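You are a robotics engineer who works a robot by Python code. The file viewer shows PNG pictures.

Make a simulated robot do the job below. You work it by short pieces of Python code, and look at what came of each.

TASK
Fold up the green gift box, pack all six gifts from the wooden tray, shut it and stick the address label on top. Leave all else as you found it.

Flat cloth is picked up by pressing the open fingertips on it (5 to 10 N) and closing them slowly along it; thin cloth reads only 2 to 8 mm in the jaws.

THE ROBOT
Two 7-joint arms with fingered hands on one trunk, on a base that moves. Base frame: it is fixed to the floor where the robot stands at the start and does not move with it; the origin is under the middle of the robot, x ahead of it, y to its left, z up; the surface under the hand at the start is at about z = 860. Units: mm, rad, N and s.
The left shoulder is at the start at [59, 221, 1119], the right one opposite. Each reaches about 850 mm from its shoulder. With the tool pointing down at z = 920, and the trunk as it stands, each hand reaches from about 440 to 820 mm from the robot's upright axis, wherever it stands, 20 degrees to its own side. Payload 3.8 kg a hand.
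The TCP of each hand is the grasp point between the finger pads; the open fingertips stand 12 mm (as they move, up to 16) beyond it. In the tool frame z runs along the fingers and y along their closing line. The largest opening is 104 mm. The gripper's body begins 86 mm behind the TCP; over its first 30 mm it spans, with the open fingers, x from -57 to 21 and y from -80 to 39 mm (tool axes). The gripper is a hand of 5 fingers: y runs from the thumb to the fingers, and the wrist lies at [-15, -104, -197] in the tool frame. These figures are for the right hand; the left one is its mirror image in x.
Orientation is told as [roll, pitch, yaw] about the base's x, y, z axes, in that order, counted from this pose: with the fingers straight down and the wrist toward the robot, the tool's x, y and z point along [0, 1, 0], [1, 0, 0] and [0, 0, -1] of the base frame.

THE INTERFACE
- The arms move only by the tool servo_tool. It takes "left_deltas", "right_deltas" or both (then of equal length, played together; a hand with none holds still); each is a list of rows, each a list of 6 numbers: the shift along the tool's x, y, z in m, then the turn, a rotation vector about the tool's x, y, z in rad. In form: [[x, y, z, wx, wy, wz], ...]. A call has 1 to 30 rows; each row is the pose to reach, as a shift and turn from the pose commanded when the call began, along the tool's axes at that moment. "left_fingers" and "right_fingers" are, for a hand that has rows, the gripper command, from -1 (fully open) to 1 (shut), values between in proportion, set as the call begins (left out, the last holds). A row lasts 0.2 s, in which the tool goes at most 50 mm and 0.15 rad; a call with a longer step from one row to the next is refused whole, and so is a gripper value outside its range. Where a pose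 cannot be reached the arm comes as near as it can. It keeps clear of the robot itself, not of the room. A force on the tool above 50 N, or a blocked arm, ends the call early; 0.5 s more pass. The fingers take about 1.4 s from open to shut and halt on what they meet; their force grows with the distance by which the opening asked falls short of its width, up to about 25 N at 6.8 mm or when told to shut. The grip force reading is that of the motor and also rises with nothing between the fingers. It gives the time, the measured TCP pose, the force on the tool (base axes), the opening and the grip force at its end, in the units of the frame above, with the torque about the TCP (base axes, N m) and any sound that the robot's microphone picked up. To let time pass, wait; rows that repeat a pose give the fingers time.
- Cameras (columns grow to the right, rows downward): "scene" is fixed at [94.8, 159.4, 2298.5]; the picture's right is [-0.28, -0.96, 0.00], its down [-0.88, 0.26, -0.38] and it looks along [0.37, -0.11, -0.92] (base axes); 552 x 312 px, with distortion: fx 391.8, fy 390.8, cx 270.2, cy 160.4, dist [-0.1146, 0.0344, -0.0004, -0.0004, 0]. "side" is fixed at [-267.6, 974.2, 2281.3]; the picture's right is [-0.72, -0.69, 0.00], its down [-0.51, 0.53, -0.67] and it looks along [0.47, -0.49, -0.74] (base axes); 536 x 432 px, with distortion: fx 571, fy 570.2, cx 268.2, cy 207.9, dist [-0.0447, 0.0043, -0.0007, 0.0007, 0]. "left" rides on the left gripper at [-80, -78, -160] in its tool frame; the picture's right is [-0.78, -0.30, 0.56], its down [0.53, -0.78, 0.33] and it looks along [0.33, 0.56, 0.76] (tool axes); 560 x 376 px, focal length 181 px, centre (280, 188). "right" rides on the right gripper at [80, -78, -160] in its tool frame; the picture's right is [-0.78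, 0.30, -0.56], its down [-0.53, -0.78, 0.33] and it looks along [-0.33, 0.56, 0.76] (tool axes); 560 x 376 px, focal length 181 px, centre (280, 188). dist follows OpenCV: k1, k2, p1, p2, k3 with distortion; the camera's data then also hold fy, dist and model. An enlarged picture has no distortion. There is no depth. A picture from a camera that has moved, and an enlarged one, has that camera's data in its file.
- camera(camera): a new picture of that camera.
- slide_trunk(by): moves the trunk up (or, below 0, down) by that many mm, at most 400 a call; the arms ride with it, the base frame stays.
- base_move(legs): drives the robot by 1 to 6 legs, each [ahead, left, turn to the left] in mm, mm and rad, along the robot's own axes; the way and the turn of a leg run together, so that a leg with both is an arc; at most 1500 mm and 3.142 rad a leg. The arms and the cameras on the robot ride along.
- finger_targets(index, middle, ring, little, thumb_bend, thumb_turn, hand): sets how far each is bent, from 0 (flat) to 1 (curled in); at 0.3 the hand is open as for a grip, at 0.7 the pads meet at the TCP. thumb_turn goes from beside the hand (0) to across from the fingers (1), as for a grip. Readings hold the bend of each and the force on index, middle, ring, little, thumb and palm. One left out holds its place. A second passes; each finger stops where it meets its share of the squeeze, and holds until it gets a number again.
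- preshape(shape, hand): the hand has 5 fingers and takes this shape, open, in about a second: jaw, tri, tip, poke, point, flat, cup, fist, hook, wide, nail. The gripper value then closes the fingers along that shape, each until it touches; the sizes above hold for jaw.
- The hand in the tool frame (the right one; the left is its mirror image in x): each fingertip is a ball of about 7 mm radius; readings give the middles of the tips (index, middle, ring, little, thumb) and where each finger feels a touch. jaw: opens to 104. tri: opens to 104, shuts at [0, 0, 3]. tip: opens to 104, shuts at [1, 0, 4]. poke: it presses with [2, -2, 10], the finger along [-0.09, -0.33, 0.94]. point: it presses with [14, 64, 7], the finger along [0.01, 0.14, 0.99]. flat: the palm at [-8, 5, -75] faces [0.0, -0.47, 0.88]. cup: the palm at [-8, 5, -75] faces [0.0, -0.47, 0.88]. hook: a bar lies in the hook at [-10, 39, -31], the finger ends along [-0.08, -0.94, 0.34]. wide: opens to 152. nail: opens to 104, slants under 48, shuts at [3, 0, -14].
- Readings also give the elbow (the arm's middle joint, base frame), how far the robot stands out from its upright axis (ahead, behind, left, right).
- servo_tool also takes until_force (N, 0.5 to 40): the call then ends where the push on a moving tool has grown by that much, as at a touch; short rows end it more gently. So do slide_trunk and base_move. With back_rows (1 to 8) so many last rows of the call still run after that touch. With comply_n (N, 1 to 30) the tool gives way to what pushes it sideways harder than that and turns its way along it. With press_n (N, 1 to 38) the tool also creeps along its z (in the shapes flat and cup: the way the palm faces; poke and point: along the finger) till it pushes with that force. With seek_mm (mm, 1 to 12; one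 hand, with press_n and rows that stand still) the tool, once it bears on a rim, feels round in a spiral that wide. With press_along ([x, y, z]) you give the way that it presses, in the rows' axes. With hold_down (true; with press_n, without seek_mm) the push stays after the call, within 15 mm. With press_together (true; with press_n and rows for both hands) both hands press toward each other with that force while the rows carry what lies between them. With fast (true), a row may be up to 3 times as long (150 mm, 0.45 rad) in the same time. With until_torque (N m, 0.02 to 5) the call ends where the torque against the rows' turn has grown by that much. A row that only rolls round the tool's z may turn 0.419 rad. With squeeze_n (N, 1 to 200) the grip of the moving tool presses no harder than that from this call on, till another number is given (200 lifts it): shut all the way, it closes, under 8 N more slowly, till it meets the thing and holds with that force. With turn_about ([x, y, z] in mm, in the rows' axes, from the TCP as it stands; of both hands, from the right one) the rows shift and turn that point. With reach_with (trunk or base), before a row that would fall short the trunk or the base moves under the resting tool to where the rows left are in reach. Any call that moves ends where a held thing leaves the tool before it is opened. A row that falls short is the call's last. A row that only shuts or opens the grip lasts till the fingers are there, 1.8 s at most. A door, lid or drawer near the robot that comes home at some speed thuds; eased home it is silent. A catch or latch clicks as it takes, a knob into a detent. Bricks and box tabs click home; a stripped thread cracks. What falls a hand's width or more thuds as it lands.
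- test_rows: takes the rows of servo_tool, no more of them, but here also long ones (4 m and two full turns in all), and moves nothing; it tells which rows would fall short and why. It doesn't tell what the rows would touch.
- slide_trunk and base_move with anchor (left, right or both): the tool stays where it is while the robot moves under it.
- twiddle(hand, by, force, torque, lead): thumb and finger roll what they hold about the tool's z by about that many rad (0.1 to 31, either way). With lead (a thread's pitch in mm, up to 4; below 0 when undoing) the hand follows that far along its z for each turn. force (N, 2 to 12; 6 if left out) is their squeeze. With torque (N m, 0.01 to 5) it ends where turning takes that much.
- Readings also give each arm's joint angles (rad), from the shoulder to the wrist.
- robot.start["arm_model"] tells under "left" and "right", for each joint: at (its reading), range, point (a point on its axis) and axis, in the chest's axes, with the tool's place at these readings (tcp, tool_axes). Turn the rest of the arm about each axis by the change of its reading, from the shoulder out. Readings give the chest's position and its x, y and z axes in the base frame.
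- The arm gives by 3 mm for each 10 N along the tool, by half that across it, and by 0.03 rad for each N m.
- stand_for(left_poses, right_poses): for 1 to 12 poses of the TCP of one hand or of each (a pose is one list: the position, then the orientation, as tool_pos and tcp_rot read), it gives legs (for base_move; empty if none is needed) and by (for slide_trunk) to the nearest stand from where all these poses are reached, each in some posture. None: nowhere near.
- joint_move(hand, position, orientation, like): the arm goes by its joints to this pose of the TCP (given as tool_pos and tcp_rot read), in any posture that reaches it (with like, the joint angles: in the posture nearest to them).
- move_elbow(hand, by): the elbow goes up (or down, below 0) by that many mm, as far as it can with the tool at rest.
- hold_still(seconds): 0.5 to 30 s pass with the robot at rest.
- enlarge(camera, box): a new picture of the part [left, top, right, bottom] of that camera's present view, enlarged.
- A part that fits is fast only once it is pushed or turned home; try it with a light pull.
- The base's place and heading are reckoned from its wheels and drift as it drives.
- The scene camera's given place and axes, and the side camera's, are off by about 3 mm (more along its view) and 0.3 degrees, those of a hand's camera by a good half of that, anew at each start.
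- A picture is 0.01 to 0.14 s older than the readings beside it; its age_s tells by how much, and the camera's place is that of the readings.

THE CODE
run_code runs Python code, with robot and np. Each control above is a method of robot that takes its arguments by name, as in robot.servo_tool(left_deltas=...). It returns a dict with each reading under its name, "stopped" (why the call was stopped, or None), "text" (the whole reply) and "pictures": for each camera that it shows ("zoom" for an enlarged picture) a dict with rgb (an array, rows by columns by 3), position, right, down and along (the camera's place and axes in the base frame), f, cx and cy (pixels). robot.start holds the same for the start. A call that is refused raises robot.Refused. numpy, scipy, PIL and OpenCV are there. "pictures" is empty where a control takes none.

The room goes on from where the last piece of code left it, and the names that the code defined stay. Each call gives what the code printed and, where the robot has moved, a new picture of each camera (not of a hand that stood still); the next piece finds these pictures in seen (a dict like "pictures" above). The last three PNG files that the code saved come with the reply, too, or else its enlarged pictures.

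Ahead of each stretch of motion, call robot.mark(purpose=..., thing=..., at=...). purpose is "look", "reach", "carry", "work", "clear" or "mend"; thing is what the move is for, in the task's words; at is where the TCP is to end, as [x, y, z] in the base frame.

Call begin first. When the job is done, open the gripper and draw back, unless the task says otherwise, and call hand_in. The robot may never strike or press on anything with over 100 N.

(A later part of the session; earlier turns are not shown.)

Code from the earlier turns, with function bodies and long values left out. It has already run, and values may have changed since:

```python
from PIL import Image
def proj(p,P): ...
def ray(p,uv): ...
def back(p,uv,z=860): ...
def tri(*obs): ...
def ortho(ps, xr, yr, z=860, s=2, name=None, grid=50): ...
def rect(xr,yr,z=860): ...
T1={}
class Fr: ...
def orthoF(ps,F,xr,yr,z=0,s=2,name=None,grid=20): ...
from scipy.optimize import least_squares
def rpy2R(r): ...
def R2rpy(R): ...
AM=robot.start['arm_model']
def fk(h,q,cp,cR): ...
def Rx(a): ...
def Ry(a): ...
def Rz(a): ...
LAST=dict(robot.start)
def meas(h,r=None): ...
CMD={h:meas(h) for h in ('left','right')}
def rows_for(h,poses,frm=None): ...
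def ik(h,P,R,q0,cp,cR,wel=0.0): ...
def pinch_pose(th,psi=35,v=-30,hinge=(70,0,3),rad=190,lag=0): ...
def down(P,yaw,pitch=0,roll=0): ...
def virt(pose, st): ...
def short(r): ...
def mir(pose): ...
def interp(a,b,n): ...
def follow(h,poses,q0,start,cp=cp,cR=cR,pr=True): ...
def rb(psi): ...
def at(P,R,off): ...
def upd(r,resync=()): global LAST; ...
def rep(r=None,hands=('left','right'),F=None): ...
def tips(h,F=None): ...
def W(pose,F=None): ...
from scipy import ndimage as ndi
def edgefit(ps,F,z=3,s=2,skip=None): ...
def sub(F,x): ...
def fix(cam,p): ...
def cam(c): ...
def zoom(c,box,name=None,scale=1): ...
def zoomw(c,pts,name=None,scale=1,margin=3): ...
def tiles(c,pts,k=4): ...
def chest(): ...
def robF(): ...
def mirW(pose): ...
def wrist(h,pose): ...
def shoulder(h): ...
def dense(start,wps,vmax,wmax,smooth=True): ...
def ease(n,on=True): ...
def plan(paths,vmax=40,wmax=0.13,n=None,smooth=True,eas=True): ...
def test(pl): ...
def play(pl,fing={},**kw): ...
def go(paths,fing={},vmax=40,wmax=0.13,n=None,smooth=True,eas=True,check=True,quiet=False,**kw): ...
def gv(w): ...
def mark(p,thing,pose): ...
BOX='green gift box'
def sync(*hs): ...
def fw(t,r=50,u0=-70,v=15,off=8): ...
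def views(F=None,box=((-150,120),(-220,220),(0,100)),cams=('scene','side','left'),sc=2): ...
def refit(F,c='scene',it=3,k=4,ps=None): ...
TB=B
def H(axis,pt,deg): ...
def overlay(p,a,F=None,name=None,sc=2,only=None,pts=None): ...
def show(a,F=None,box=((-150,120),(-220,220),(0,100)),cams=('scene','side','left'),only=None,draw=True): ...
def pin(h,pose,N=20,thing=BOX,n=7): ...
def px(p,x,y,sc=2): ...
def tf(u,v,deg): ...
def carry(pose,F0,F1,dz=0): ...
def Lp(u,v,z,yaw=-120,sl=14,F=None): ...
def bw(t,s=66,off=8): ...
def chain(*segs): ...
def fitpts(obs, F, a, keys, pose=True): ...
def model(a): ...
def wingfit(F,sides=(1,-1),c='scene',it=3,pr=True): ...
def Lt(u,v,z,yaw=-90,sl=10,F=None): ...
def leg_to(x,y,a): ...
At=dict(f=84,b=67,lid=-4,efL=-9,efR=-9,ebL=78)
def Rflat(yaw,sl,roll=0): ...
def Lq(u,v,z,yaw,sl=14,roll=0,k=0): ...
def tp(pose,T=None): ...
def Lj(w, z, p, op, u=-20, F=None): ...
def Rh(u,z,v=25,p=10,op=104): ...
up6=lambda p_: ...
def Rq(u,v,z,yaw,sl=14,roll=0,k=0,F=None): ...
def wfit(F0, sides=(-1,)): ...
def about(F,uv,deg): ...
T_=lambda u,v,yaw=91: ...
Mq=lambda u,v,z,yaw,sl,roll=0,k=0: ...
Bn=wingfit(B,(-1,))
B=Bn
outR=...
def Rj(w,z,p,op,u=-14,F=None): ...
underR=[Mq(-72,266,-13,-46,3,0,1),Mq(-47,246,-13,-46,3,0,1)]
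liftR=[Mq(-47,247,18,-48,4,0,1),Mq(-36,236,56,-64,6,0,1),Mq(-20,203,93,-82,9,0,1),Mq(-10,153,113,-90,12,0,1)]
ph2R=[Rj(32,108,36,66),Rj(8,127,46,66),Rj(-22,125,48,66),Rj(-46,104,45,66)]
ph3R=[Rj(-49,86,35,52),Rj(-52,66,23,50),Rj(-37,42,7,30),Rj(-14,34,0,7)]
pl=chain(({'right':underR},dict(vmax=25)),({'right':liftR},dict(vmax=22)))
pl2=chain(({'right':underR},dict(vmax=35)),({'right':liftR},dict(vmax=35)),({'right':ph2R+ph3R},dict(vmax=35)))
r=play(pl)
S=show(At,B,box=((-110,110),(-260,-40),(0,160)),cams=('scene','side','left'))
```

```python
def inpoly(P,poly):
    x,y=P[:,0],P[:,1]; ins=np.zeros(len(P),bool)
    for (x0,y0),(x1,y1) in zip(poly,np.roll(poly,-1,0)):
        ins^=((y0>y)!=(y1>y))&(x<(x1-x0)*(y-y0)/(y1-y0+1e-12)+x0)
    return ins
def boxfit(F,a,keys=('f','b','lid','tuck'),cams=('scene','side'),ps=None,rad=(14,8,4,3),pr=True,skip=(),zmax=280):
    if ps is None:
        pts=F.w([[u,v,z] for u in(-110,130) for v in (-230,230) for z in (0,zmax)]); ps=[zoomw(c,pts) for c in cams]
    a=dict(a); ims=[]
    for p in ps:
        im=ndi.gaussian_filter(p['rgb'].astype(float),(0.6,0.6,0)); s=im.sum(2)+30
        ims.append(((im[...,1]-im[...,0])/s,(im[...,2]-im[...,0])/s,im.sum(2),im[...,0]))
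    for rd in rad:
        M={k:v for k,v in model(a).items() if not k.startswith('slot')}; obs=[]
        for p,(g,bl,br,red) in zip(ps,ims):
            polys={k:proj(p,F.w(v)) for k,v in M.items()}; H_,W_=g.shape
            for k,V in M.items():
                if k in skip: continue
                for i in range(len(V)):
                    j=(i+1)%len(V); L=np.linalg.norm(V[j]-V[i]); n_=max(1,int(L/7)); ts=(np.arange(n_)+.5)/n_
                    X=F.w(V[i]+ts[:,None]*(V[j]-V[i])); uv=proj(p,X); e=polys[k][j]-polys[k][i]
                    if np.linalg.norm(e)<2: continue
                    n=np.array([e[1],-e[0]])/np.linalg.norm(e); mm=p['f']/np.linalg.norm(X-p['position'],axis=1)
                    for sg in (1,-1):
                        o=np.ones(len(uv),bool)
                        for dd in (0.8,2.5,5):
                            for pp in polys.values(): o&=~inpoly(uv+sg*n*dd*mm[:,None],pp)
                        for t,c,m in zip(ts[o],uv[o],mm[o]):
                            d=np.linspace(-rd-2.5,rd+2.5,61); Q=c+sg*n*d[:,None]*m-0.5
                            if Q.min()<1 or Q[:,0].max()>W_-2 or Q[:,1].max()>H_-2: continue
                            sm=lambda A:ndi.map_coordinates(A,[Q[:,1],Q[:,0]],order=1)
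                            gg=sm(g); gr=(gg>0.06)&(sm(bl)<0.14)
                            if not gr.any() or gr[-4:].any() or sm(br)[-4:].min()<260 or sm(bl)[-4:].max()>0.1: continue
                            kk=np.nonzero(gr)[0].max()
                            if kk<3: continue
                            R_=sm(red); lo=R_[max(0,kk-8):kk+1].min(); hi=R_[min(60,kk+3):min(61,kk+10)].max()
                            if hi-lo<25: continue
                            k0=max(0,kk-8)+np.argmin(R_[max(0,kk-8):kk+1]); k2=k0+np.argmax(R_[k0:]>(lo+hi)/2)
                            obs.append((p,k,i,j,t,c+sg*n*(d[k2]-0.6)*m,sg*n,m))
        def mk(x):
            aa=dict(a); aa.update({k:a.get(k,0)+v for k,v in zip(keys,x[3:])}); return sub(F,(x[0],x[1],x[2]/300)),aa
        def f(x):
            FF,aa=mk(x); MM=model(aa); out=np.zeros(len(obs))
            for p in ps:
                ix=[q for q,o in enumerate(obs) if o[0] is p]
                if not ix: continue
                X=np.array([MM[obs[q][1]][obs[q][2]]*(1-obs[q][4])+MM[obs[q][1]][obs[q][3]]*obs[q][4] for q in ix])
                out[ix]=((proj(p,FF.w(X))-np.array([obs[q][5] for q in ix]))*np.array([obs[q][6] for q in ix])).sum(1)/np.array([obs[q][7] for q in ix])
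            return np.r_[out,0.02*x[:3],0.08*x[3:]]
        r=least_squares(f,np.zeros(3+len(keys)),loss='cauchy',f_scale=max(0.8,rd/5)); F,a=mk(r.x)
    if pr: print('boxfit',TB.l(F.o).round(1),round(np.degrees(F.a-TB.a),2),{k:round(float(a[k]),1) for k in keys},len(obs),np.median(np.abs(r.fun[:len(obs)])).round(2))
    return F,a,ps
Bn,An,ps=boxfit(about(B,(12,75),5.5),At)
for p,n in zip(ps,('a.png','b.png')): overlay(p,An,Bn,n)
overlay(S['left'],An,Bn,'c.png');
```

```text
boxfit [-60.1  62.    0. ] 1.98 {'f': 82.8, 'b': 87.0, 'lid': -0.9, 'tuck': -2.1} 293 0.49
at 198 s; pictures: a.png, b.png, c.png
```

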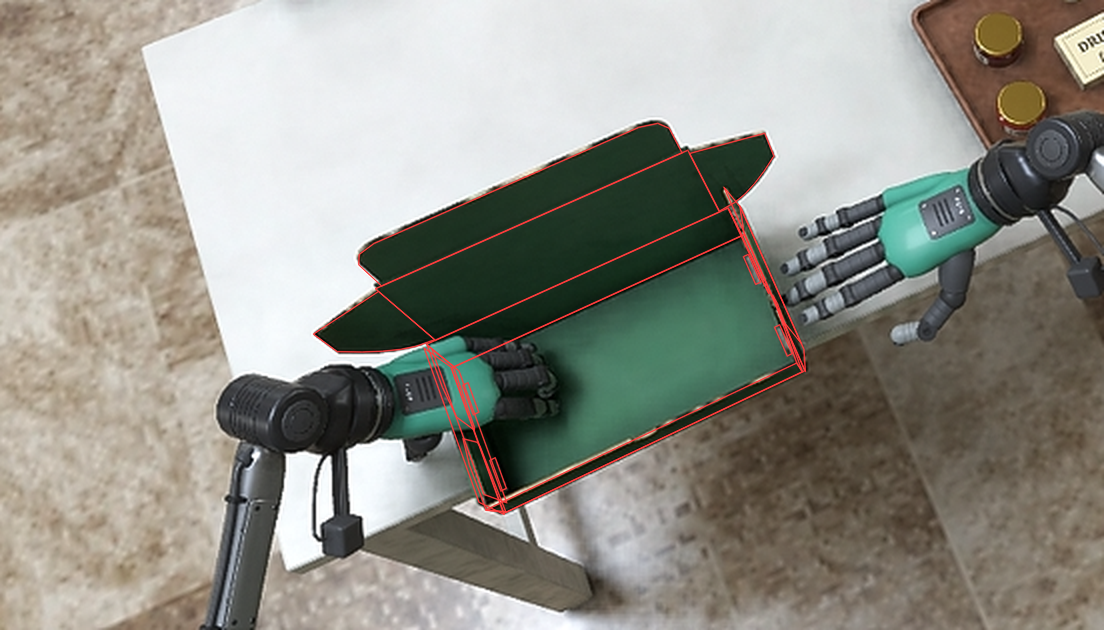

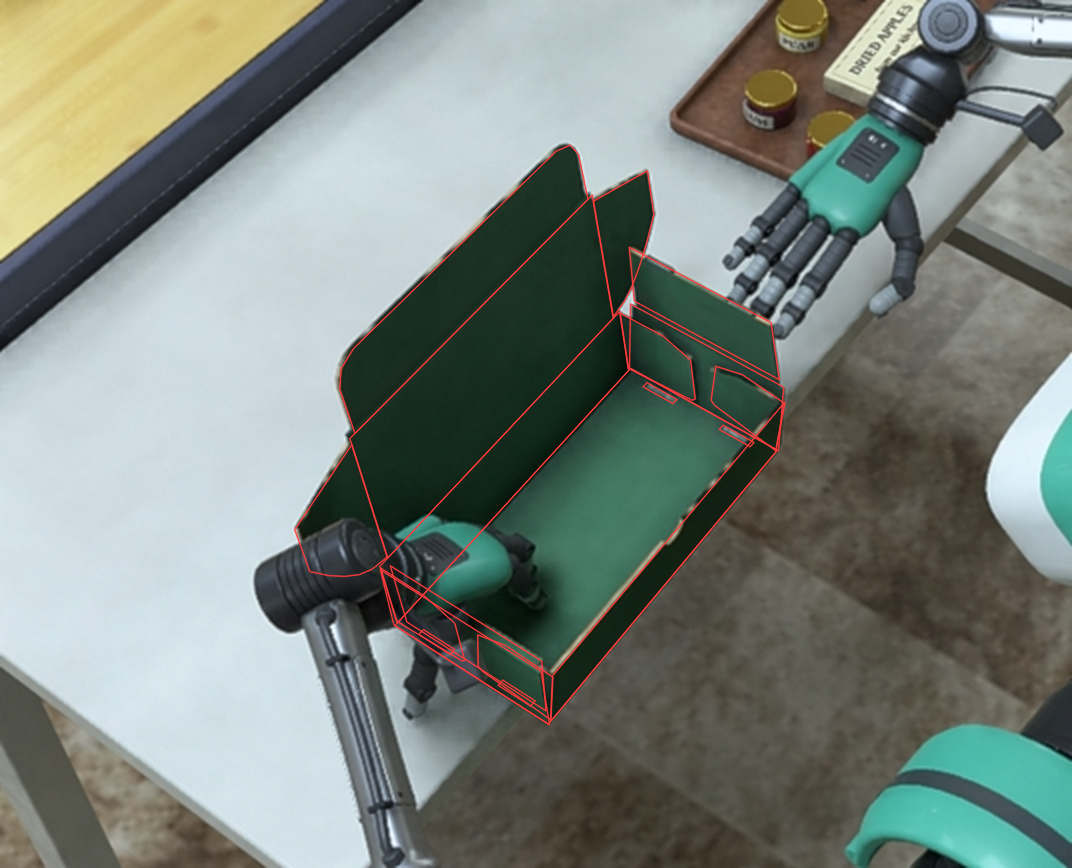

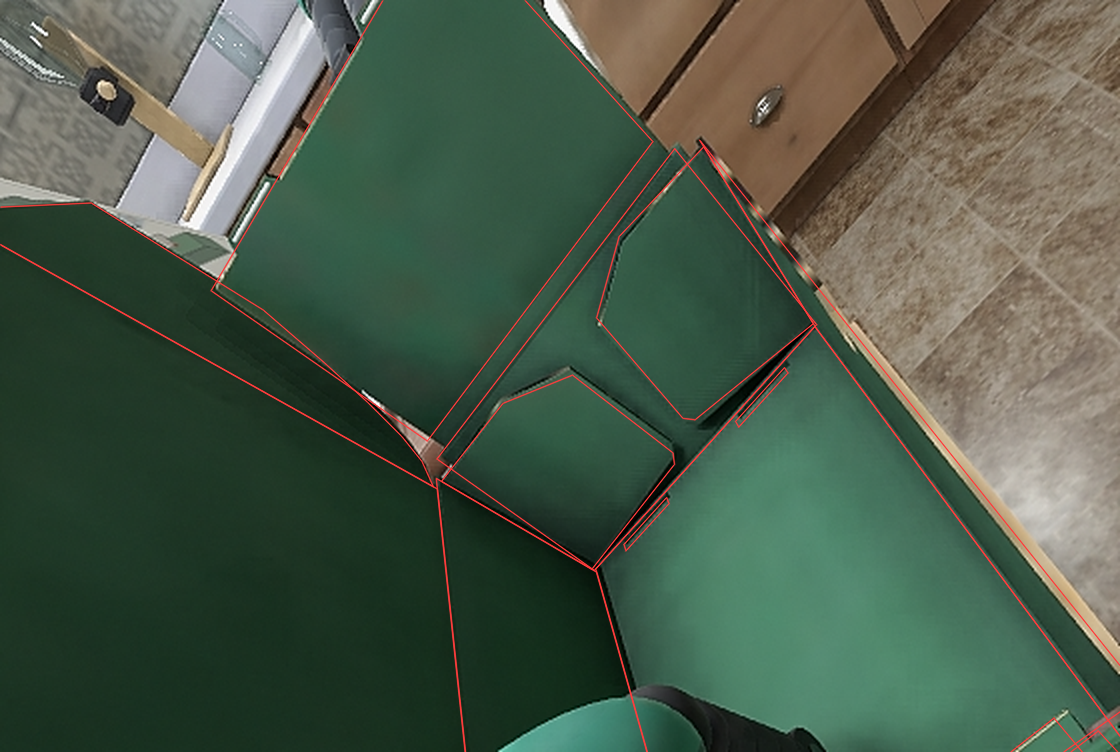

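```python
B=Bn; B2=B; At=An
print(tips('left').round(0).tolist())
ph2R=[Rj(50,92,26,66,-8),Rj(32,110,37,66,0),Rj(8,127,46,66,0),Rj(-22,125,48,66,0),Rj(-46,104,45,66,0)]
sync('right'); assert test(plan({'right':ph2R},vmax=18))
mark('work',BOX,ph2R[-1])
r=upd(robot.preshape(shape='jaw',hand='right')); print(tips('right').round(0).tolist())
sync('right')
r=go({'right':ph2R},{'right':gv(66)},vmax=18,squeeze_n=14); rep(r,('left',)); 
At.update(oR=90,sR=36,iR=34,efR=90,ebR=90)
Bn,An,ps=boxfit(B,At); print(tips('right',Bn).round(0).tolist())
S=show(An,Bn,box=((-100,110),(-220,-20),(0,130)),cams=('scene','side','left'))
```

```text
[[-6.0, 72.0, 12.0], [12.0, 70.0, 11.0], [28.0, 68.0, 15.0], [43.0, 69.0, 35.0], [7.0, 188.0, 17.0]]
[[-56.0, -195.0, 76.0], [-38.0, -194.0, 76.0], [-21.0, -194.0, 81.0], [-5.0, -203.0, 98.0], [-61.0, -305.0, 46.0]]
t=202.3 stopped=None | right joints allow a turn about the tool's z of: [1.047, -1.745]
  right box [   0.5 -127.3   81.3] err [ 0.5 -0.9  2.8] 0.1 F [ 0.5 -2.2  1.2] w 67.8 ff [0.0, 1.9, 0.1, 0.0, 0.0, 0.0] q [ 1.18  0.73 -1.02  1.3   2.55 -1.21 -1.48]
t=202.3 stopped=None | right joints allow a turn about the tool's z of: [1.047, -1.745]
  left box [  3.7 130.3  17.1] err [ 3.7 -2.6  6. ] 3.3 F [ 6.   0.2 20.7] w 98.5 ff [0.0, 21.1, 0.0, 0.1, 0.0, 0.0] q [ 1.07  0.83 -0.76  1.59  1.62 -1.48 -0.98]
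boxfit [-60.5  62.2   0. ] 1.98 {'f': 82.2, 'b': 86.4, 'lid': 0.1, 'tuck': -2.4} 252 0.44
[[-5.0, -96.0, 106.0], [12.0, -96.0, 107.0], [28.0, -98.0, 110.0], [44.0, -107.0, 121.0], [1.0, -154.0, 50.0]]
at 202 s; pictures: scene, right, side, a.png, b.png, c.png
```

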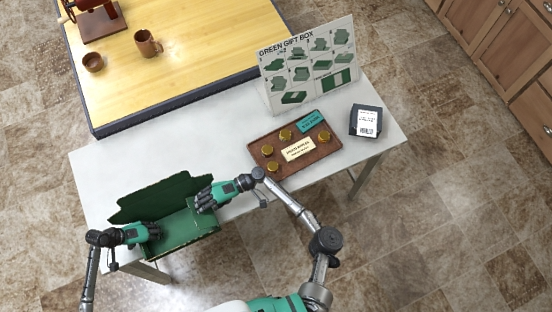

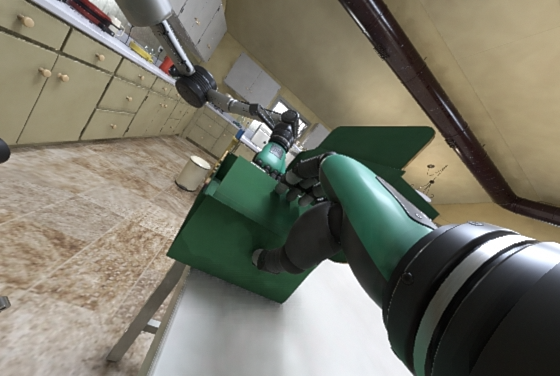

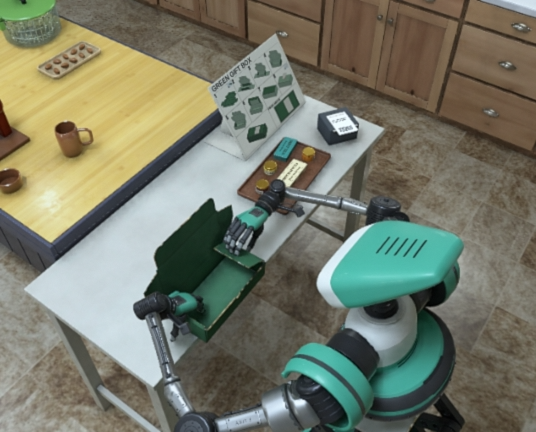

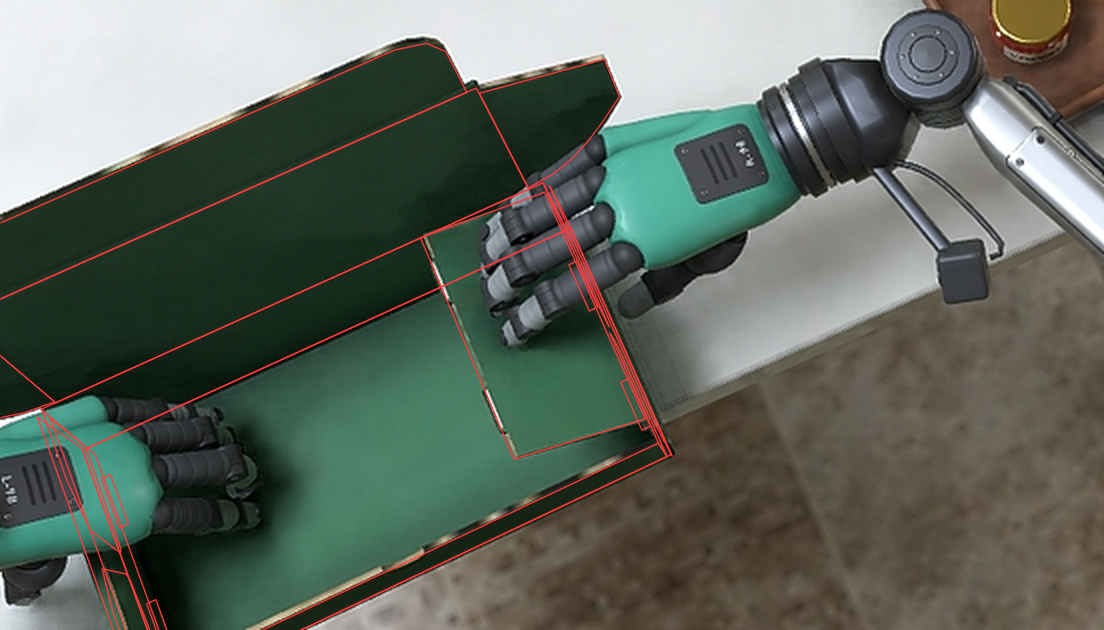

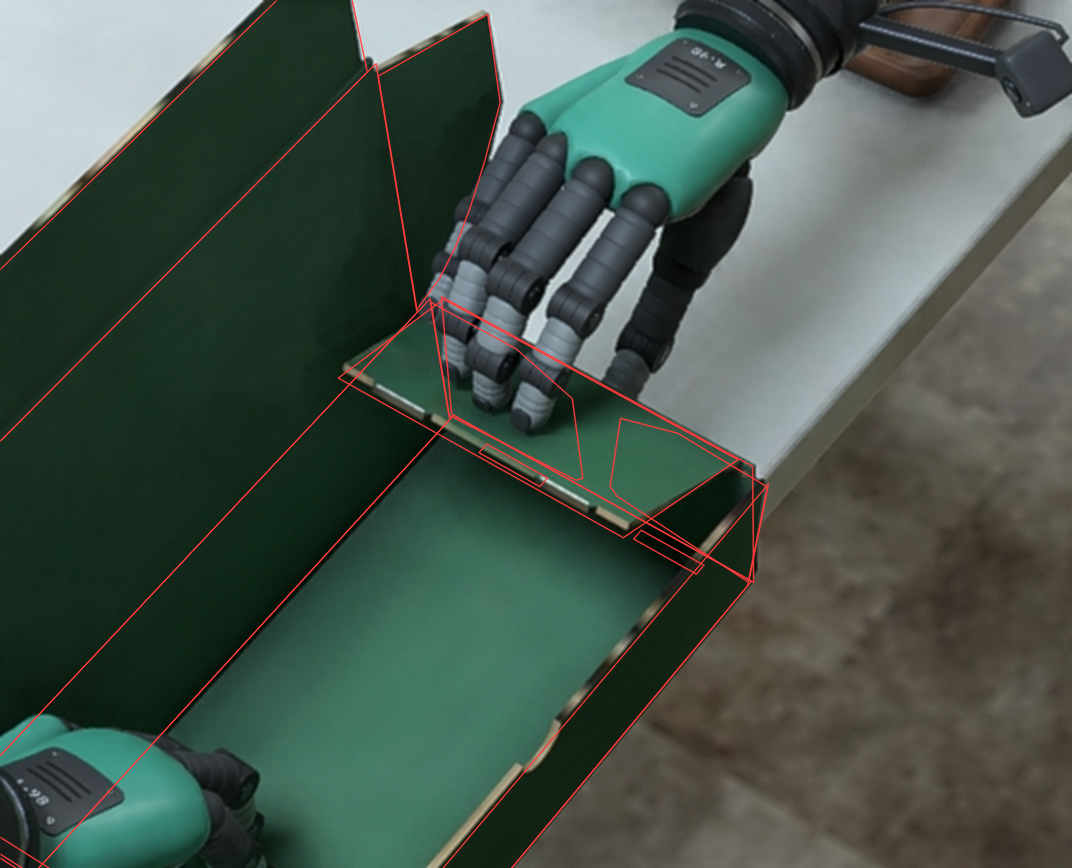

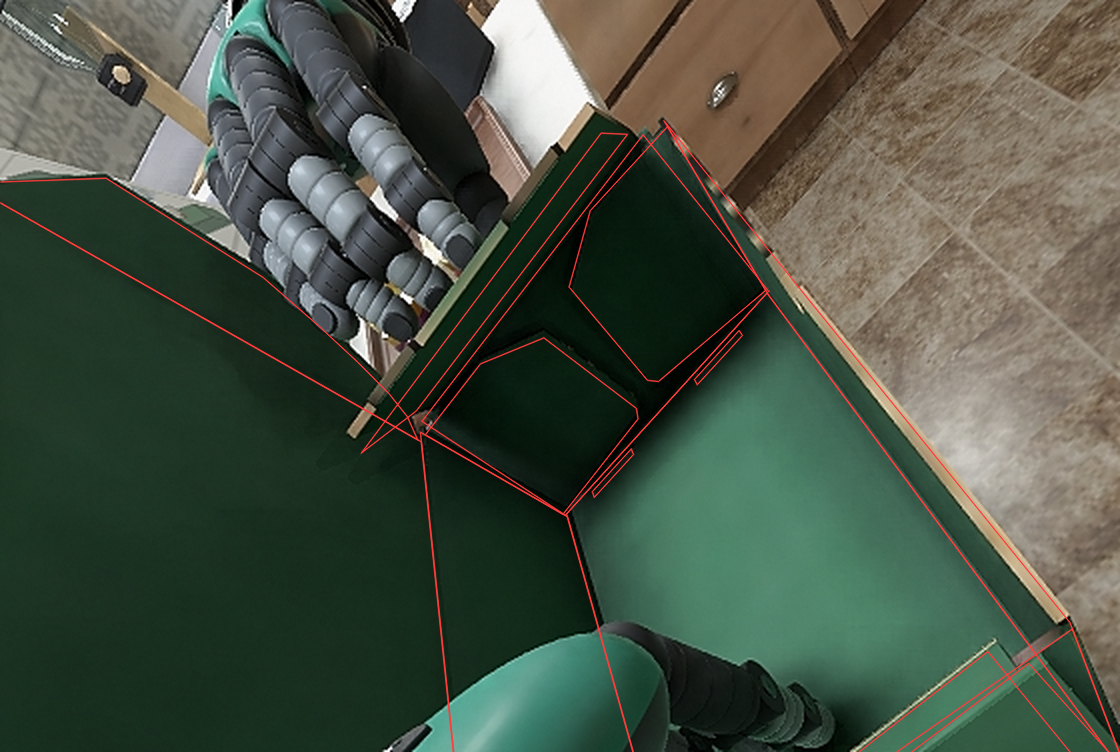

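```python
B=Bn; B2=B; At=An; sync('right')
mark('work',BOX,Rj(-14,38,0,7,0))
r=go({'right':[Rj(-49,86,35,52,0),Rj(-52,66,23,50,0)]},{'right':gv(50)},vmax=14)
assert not r['stopped']
r=go({'right':[Rj(-37,43,7,30,0)]},{'right':gv(30)},vmax=14)
assert not r['stopped']
pl=plan({'right':[Rj(-14,38,0,7,0)]},vmax=10,n=3); pl['right']+=[pl['right'][-1]]*2
r=play(pl,{'right':1},squeeze_n=25); rep(r); print(tips('right').round(0).tolist(),LAST['right_touch'])
At.update(sR=75,iR=105)
S=show(At,B,box=((-80,80),(-160,-110),(0,90)),cams=('scene','left','right'),draw=False)
```

```text
t=203.5 stopped=None | right joints allow a turn about the tool's z of: [3.84, -1.92]
  right box [   0.7 -119.    55.8] err [ 0.7  1.1 -1.6] 0.3 F [-0.2 -1.1  1.2] w 51.2 ff [1.8, 0.7, 0.3, 0.0, 3.1, 0.0] q [ 1.36  0.72 -1.19  1.39  2.23 -1.17 -1.23]
t=204.7 stopped=None | right joints allow a turn about the tool's z of: [3.84, -1.92]
  right box [   1.1 -127.1   45. ] err [ 1.1 -0.7  0.3] 0.1 F [1.1 2.  2. ] w 39.0 ff [2.6, 0.1, 0.0, 0.0, 0.8, 0.0] q [ 1.52  0.69 -1.34  1.43  2.04 -1.2  -1.05]
t=206.4 stopped=None | right joints allow a turn about the tool's z of: [3.84, -1.92]
  left box [  3.9 130.4  17.2] err [ 3.7 -2.3  6.1] 3.2 F [ 5.5  0.8 22.7] w 98.5 ff [0.1, 22.0, 0.0, 0.0, 0.0, 0.0] q [ 1.07  0.82 -0.76  1.58  1.62 -1.48 -0.99]
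  right box [   2.1 -136.4   40.7] err [ 2.1  1.1 -1.8] 0.2 F [0.3 2.6 0.8] w 19.5 ff [6.8, 3.2, 0.0, 0.1, 8.0, 0.0] q [ 1.57  0.67 -1.38  1.43  1.95 -1.25 -0.98]
[[-4.0, -120.0, 37.0], [13.0, -120.0, 37.0], [29.0, -118.0, 42.0], [43.0, -123.0, 53.0], [1.0, -149.0, 39.0]] [[5.9, 12.6, 5.0], [-11.1, 12.3, 5.6], None, None, [0.8, -8.0, 2.6]]
at 206 s; pictures: scene, right, side, a.png, b.png, c.png
```

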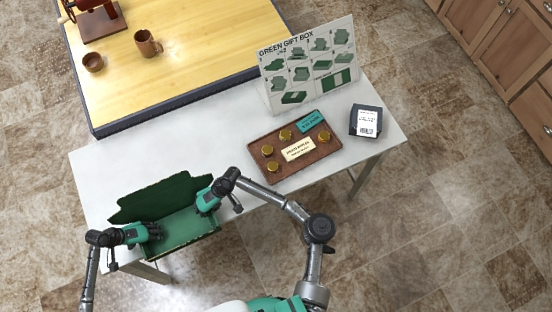

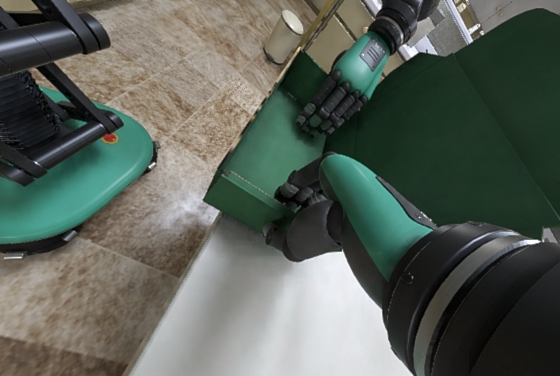

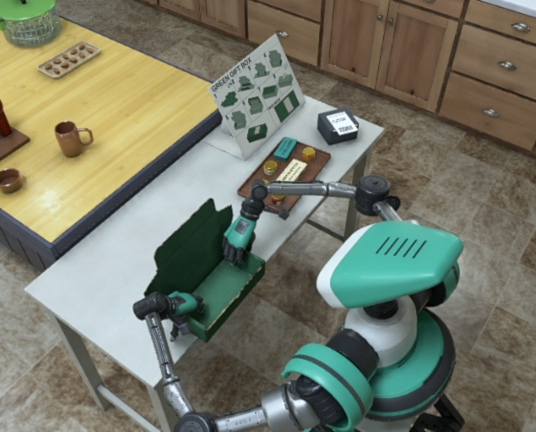

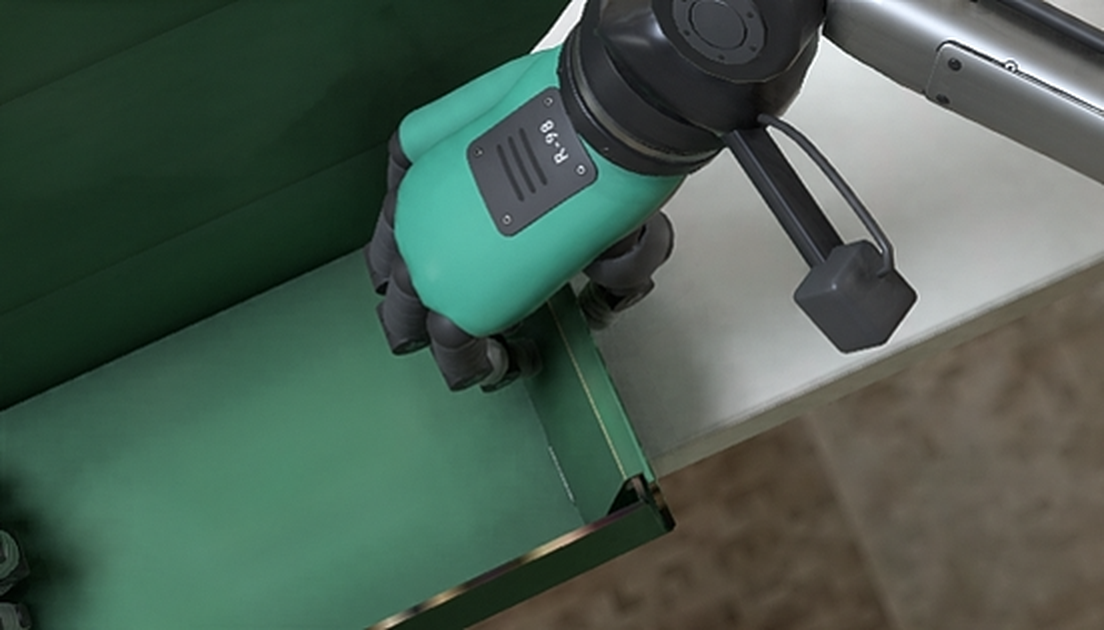

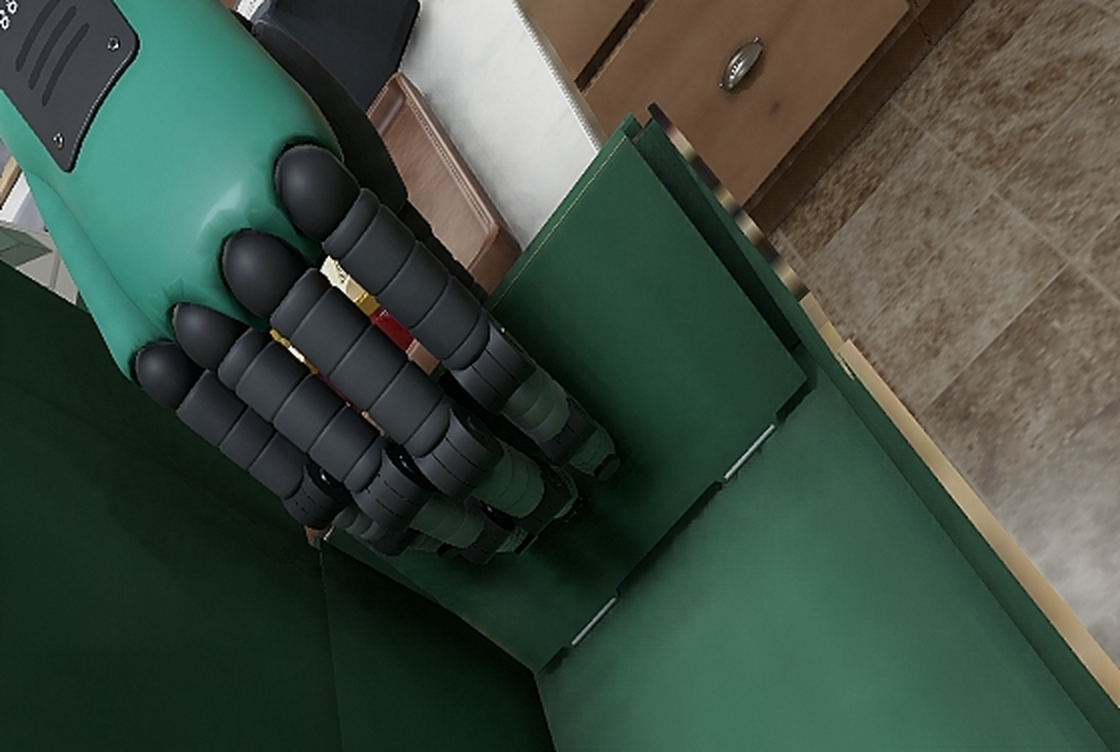

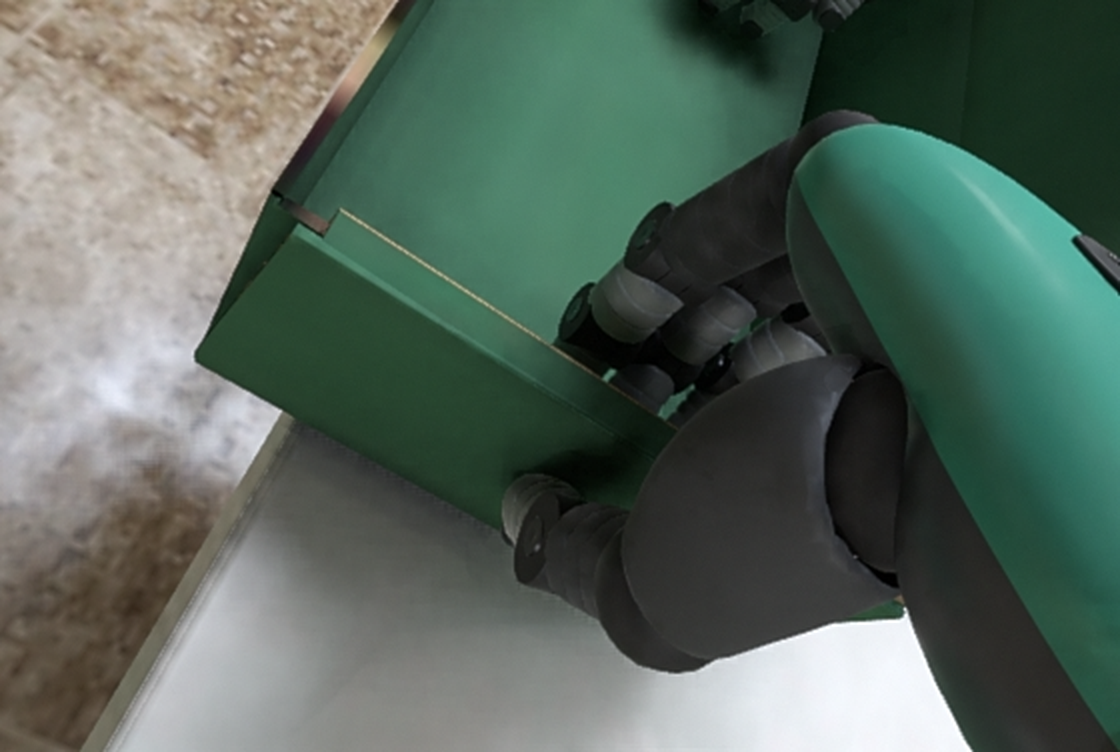

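```python
print(LAST['right_grip_force'])
P,R=CMD['right']; tgt=(P+B.R@np.array([0,1.5,3.0]),R)
pl={'right':[(0.5*(P+tgt[0]),R)]+[tgt]*4}
r=play(pl,{'right':1},squeeze_n=25); rep(r); print(tips('right').round(0).tolist(),LAST['right_touch'],LAST['right_grip_force'])
S=show(At,B,box=((-80,80),(-160,-110),(0,90)),cams=('left',),draw=False)
```

```text
16.3
t=207.9 stopped=None | right joints allow a turn about the tool's z of: [3.84, -1.92]
  left box [  3.7 129.6  17.2] err [ 3.4 -3.   6.1] 3.1 F [ 4.   0.9 22.1] w 98.1 ff [0.1, 22.2, 0.0, 0.0, 0.0, 0.0] q [ 1.07  0.82 -0.76  1.58  1.62 -1.49 -0.99]
  right box [  -1.  -137.1   42.3] err [-1.  -1.1 -3.2] 0.4 F [-1.8 -4.4  0. ] w 8.4 ff [10.0, 4.6, 0.0, 0.9, 19.8, 0.0] q [ 1.57  0.67 -1.38  1.43  1.95 -1.25 -0.97]
[[-5.0, -128.0, 40.0], [9.0, -129.0, 39.0], [25.0, -126.0, 44.0], [42.0, -128.0, 54.0], [-2.0, -147.0, 40.0]] [[5.1, 3.9, 3.2], [-9.8, 5.2, 3.1], None, [-42.5, 5.3, -12.3], [1.0, -5.1, 2.0]] 25.0
at 208 s; pictures: scene, right, side, a.png
```

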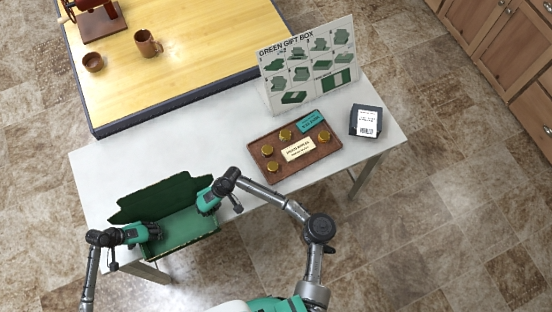

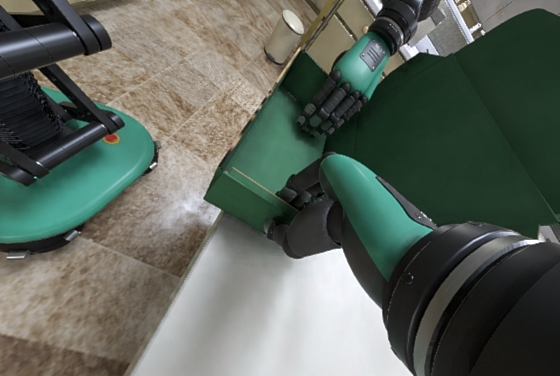

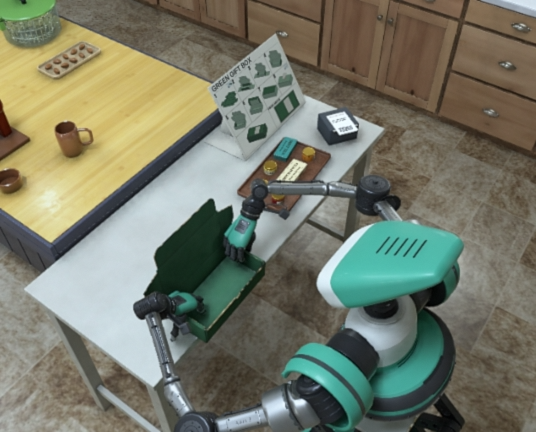

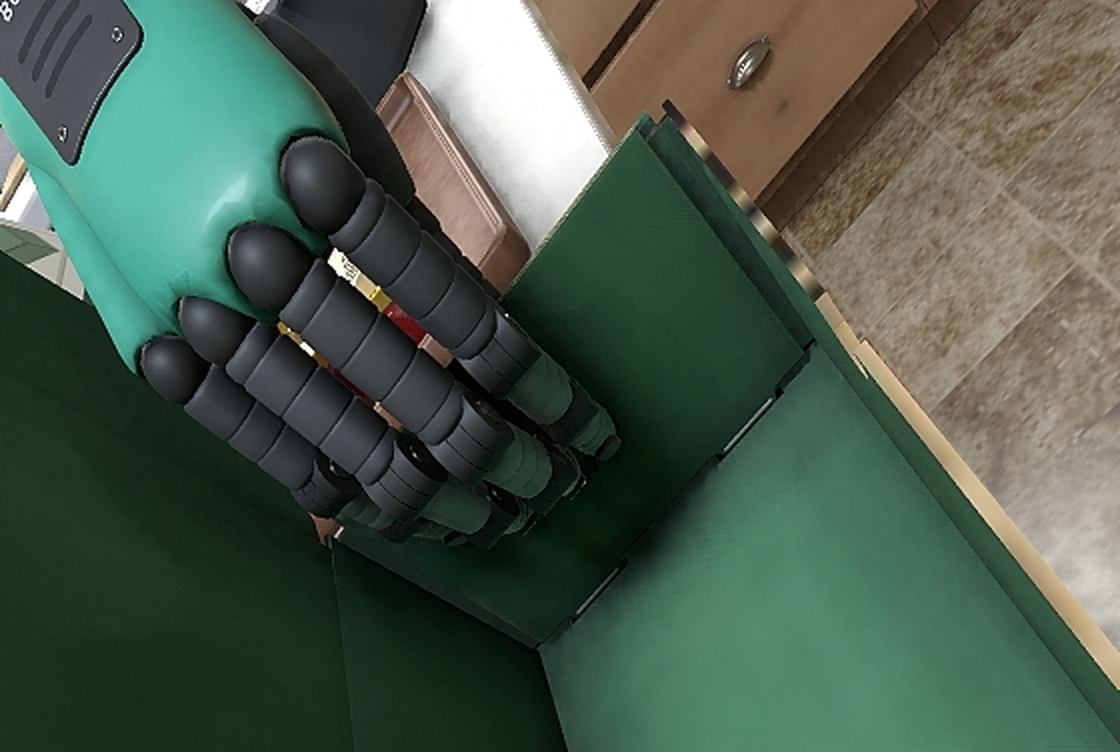

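```python
P,R=CMD['right']
mark('work',BOX,(P-[0,0,10],R))
r=upd(robot.servo_tool(right_deltas=[[0,0,0,0,0,0]]*10,press_n=32)); sync('right'); rep(r); print(tips('right').round(0).tolist()); print(LAST['right_touch'])
S=show(At,B,box=((-80,80),(-160,-110),(0,90)),cams=('left','right'),draw=False)
```

```text
t=210.4 stopped=None | right joints allow a turn about the tool's z of: [3.84, -1.92] | heard: click, click
  left box [  3.3 129.6  18.1] err [ 3.  -3.1  7. ] 3.2 F [ 7.1  1.8 20.5] w 98.4 ff [0.0, 20.9, 0.0, 0.0, 0.0, 0.0] q [ 1.07  0.83 -0.76  1.58  1.62 -1.48 -0.98]
  right box [   1.4 -136.3   32.9] err [0. 0. 0.] 0.0 F [-1.9 -8.3 27.6] w 9.1 ff [14.0, 5.3, 0.0, 1.0, 28.1, 0.0] q [ 1.55  0.67 -1.38  1.43  1.94 -1.23 -0.99]
[[-4.0, -128.0, 31.0], [11.0, -127.0, 31.0], [28.0, -126.0, 36.0], [43.0, -127.0, 46.0], [0.0, -146.0, 31.0]]
[[5.1, 4.5, 1.4], [-10.5, 4.3, 2.0], None, [-42.1, 3.4, -12.4], [0.7, -5.4, 1.4]]
at 210 s; pictures: scene, right, side, a.png, b.png
```

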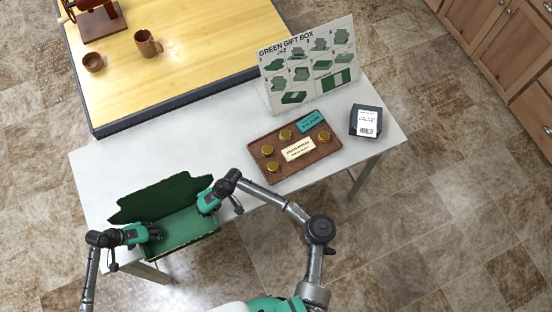

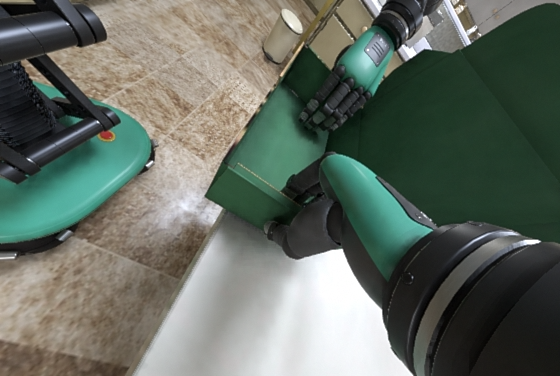

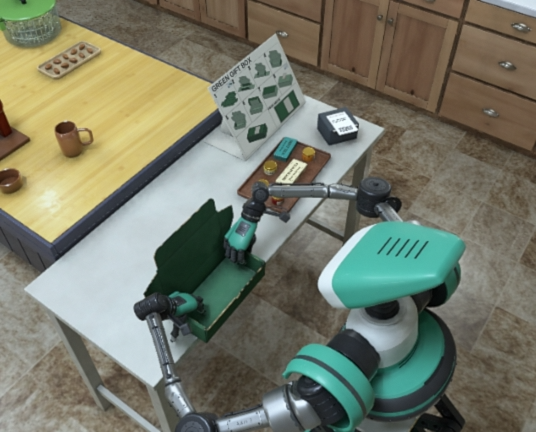

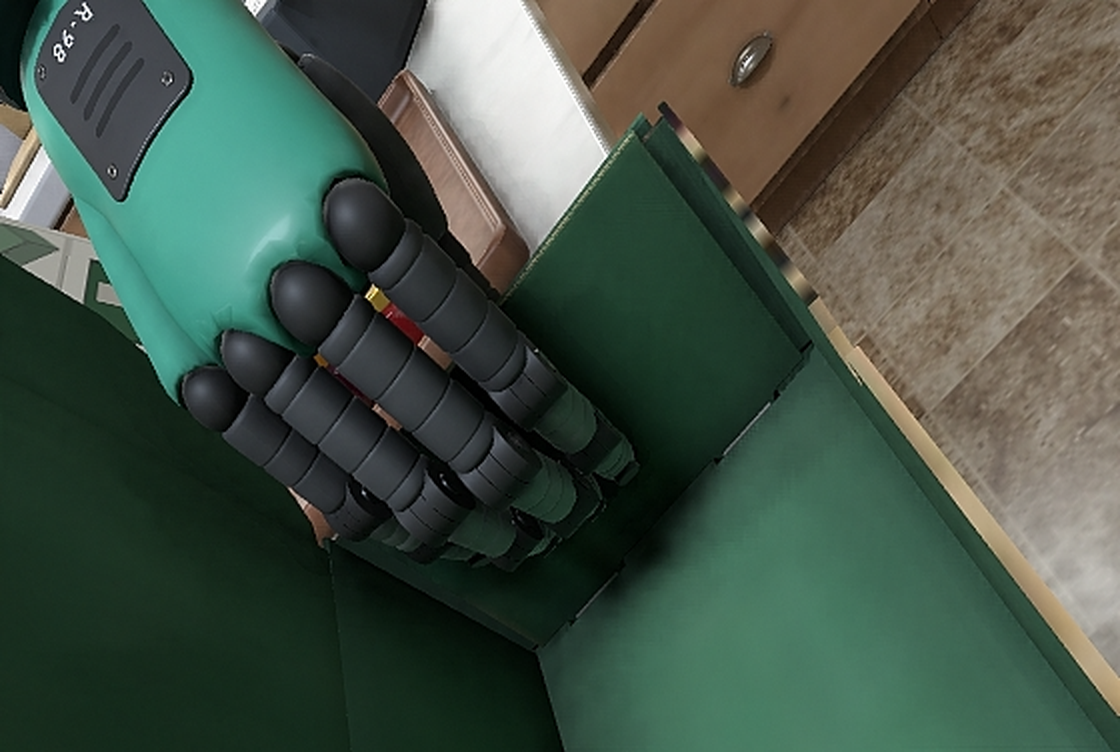

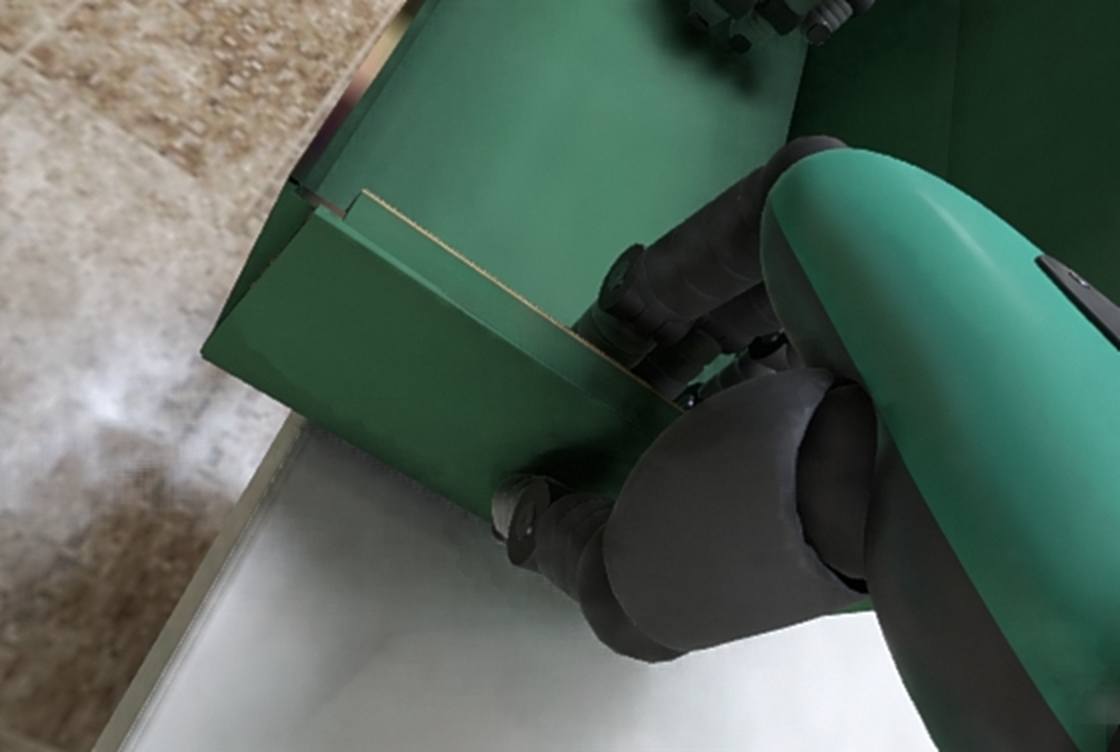

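```python
At.update(sR=80,iR=100)
trp=TB.w([[u,v,z] for u in(-60,200) for v in (-680,-290) for z in (0,60)])
G={c:zoomw(c,trp) for c in ('scene','side')}
for c,n in zip(G,('a.png','b.png')): Image.fromarray(G[c]['rgb']).resize((G[c]['rgb'].shape[1]*2,G[c]['rgb'].shape[0]*2),Image.LANCZOS).save(n)
for k in ('scene2','side2','right2'):
    v=T1[k]; print(k,type(v),len(v))
```

```text
scene2 <class 'list'> 7
side2 <class 'list'> 5
right2 <class 'list'> 5
at 210 s; pictures: a.png, b.png
```

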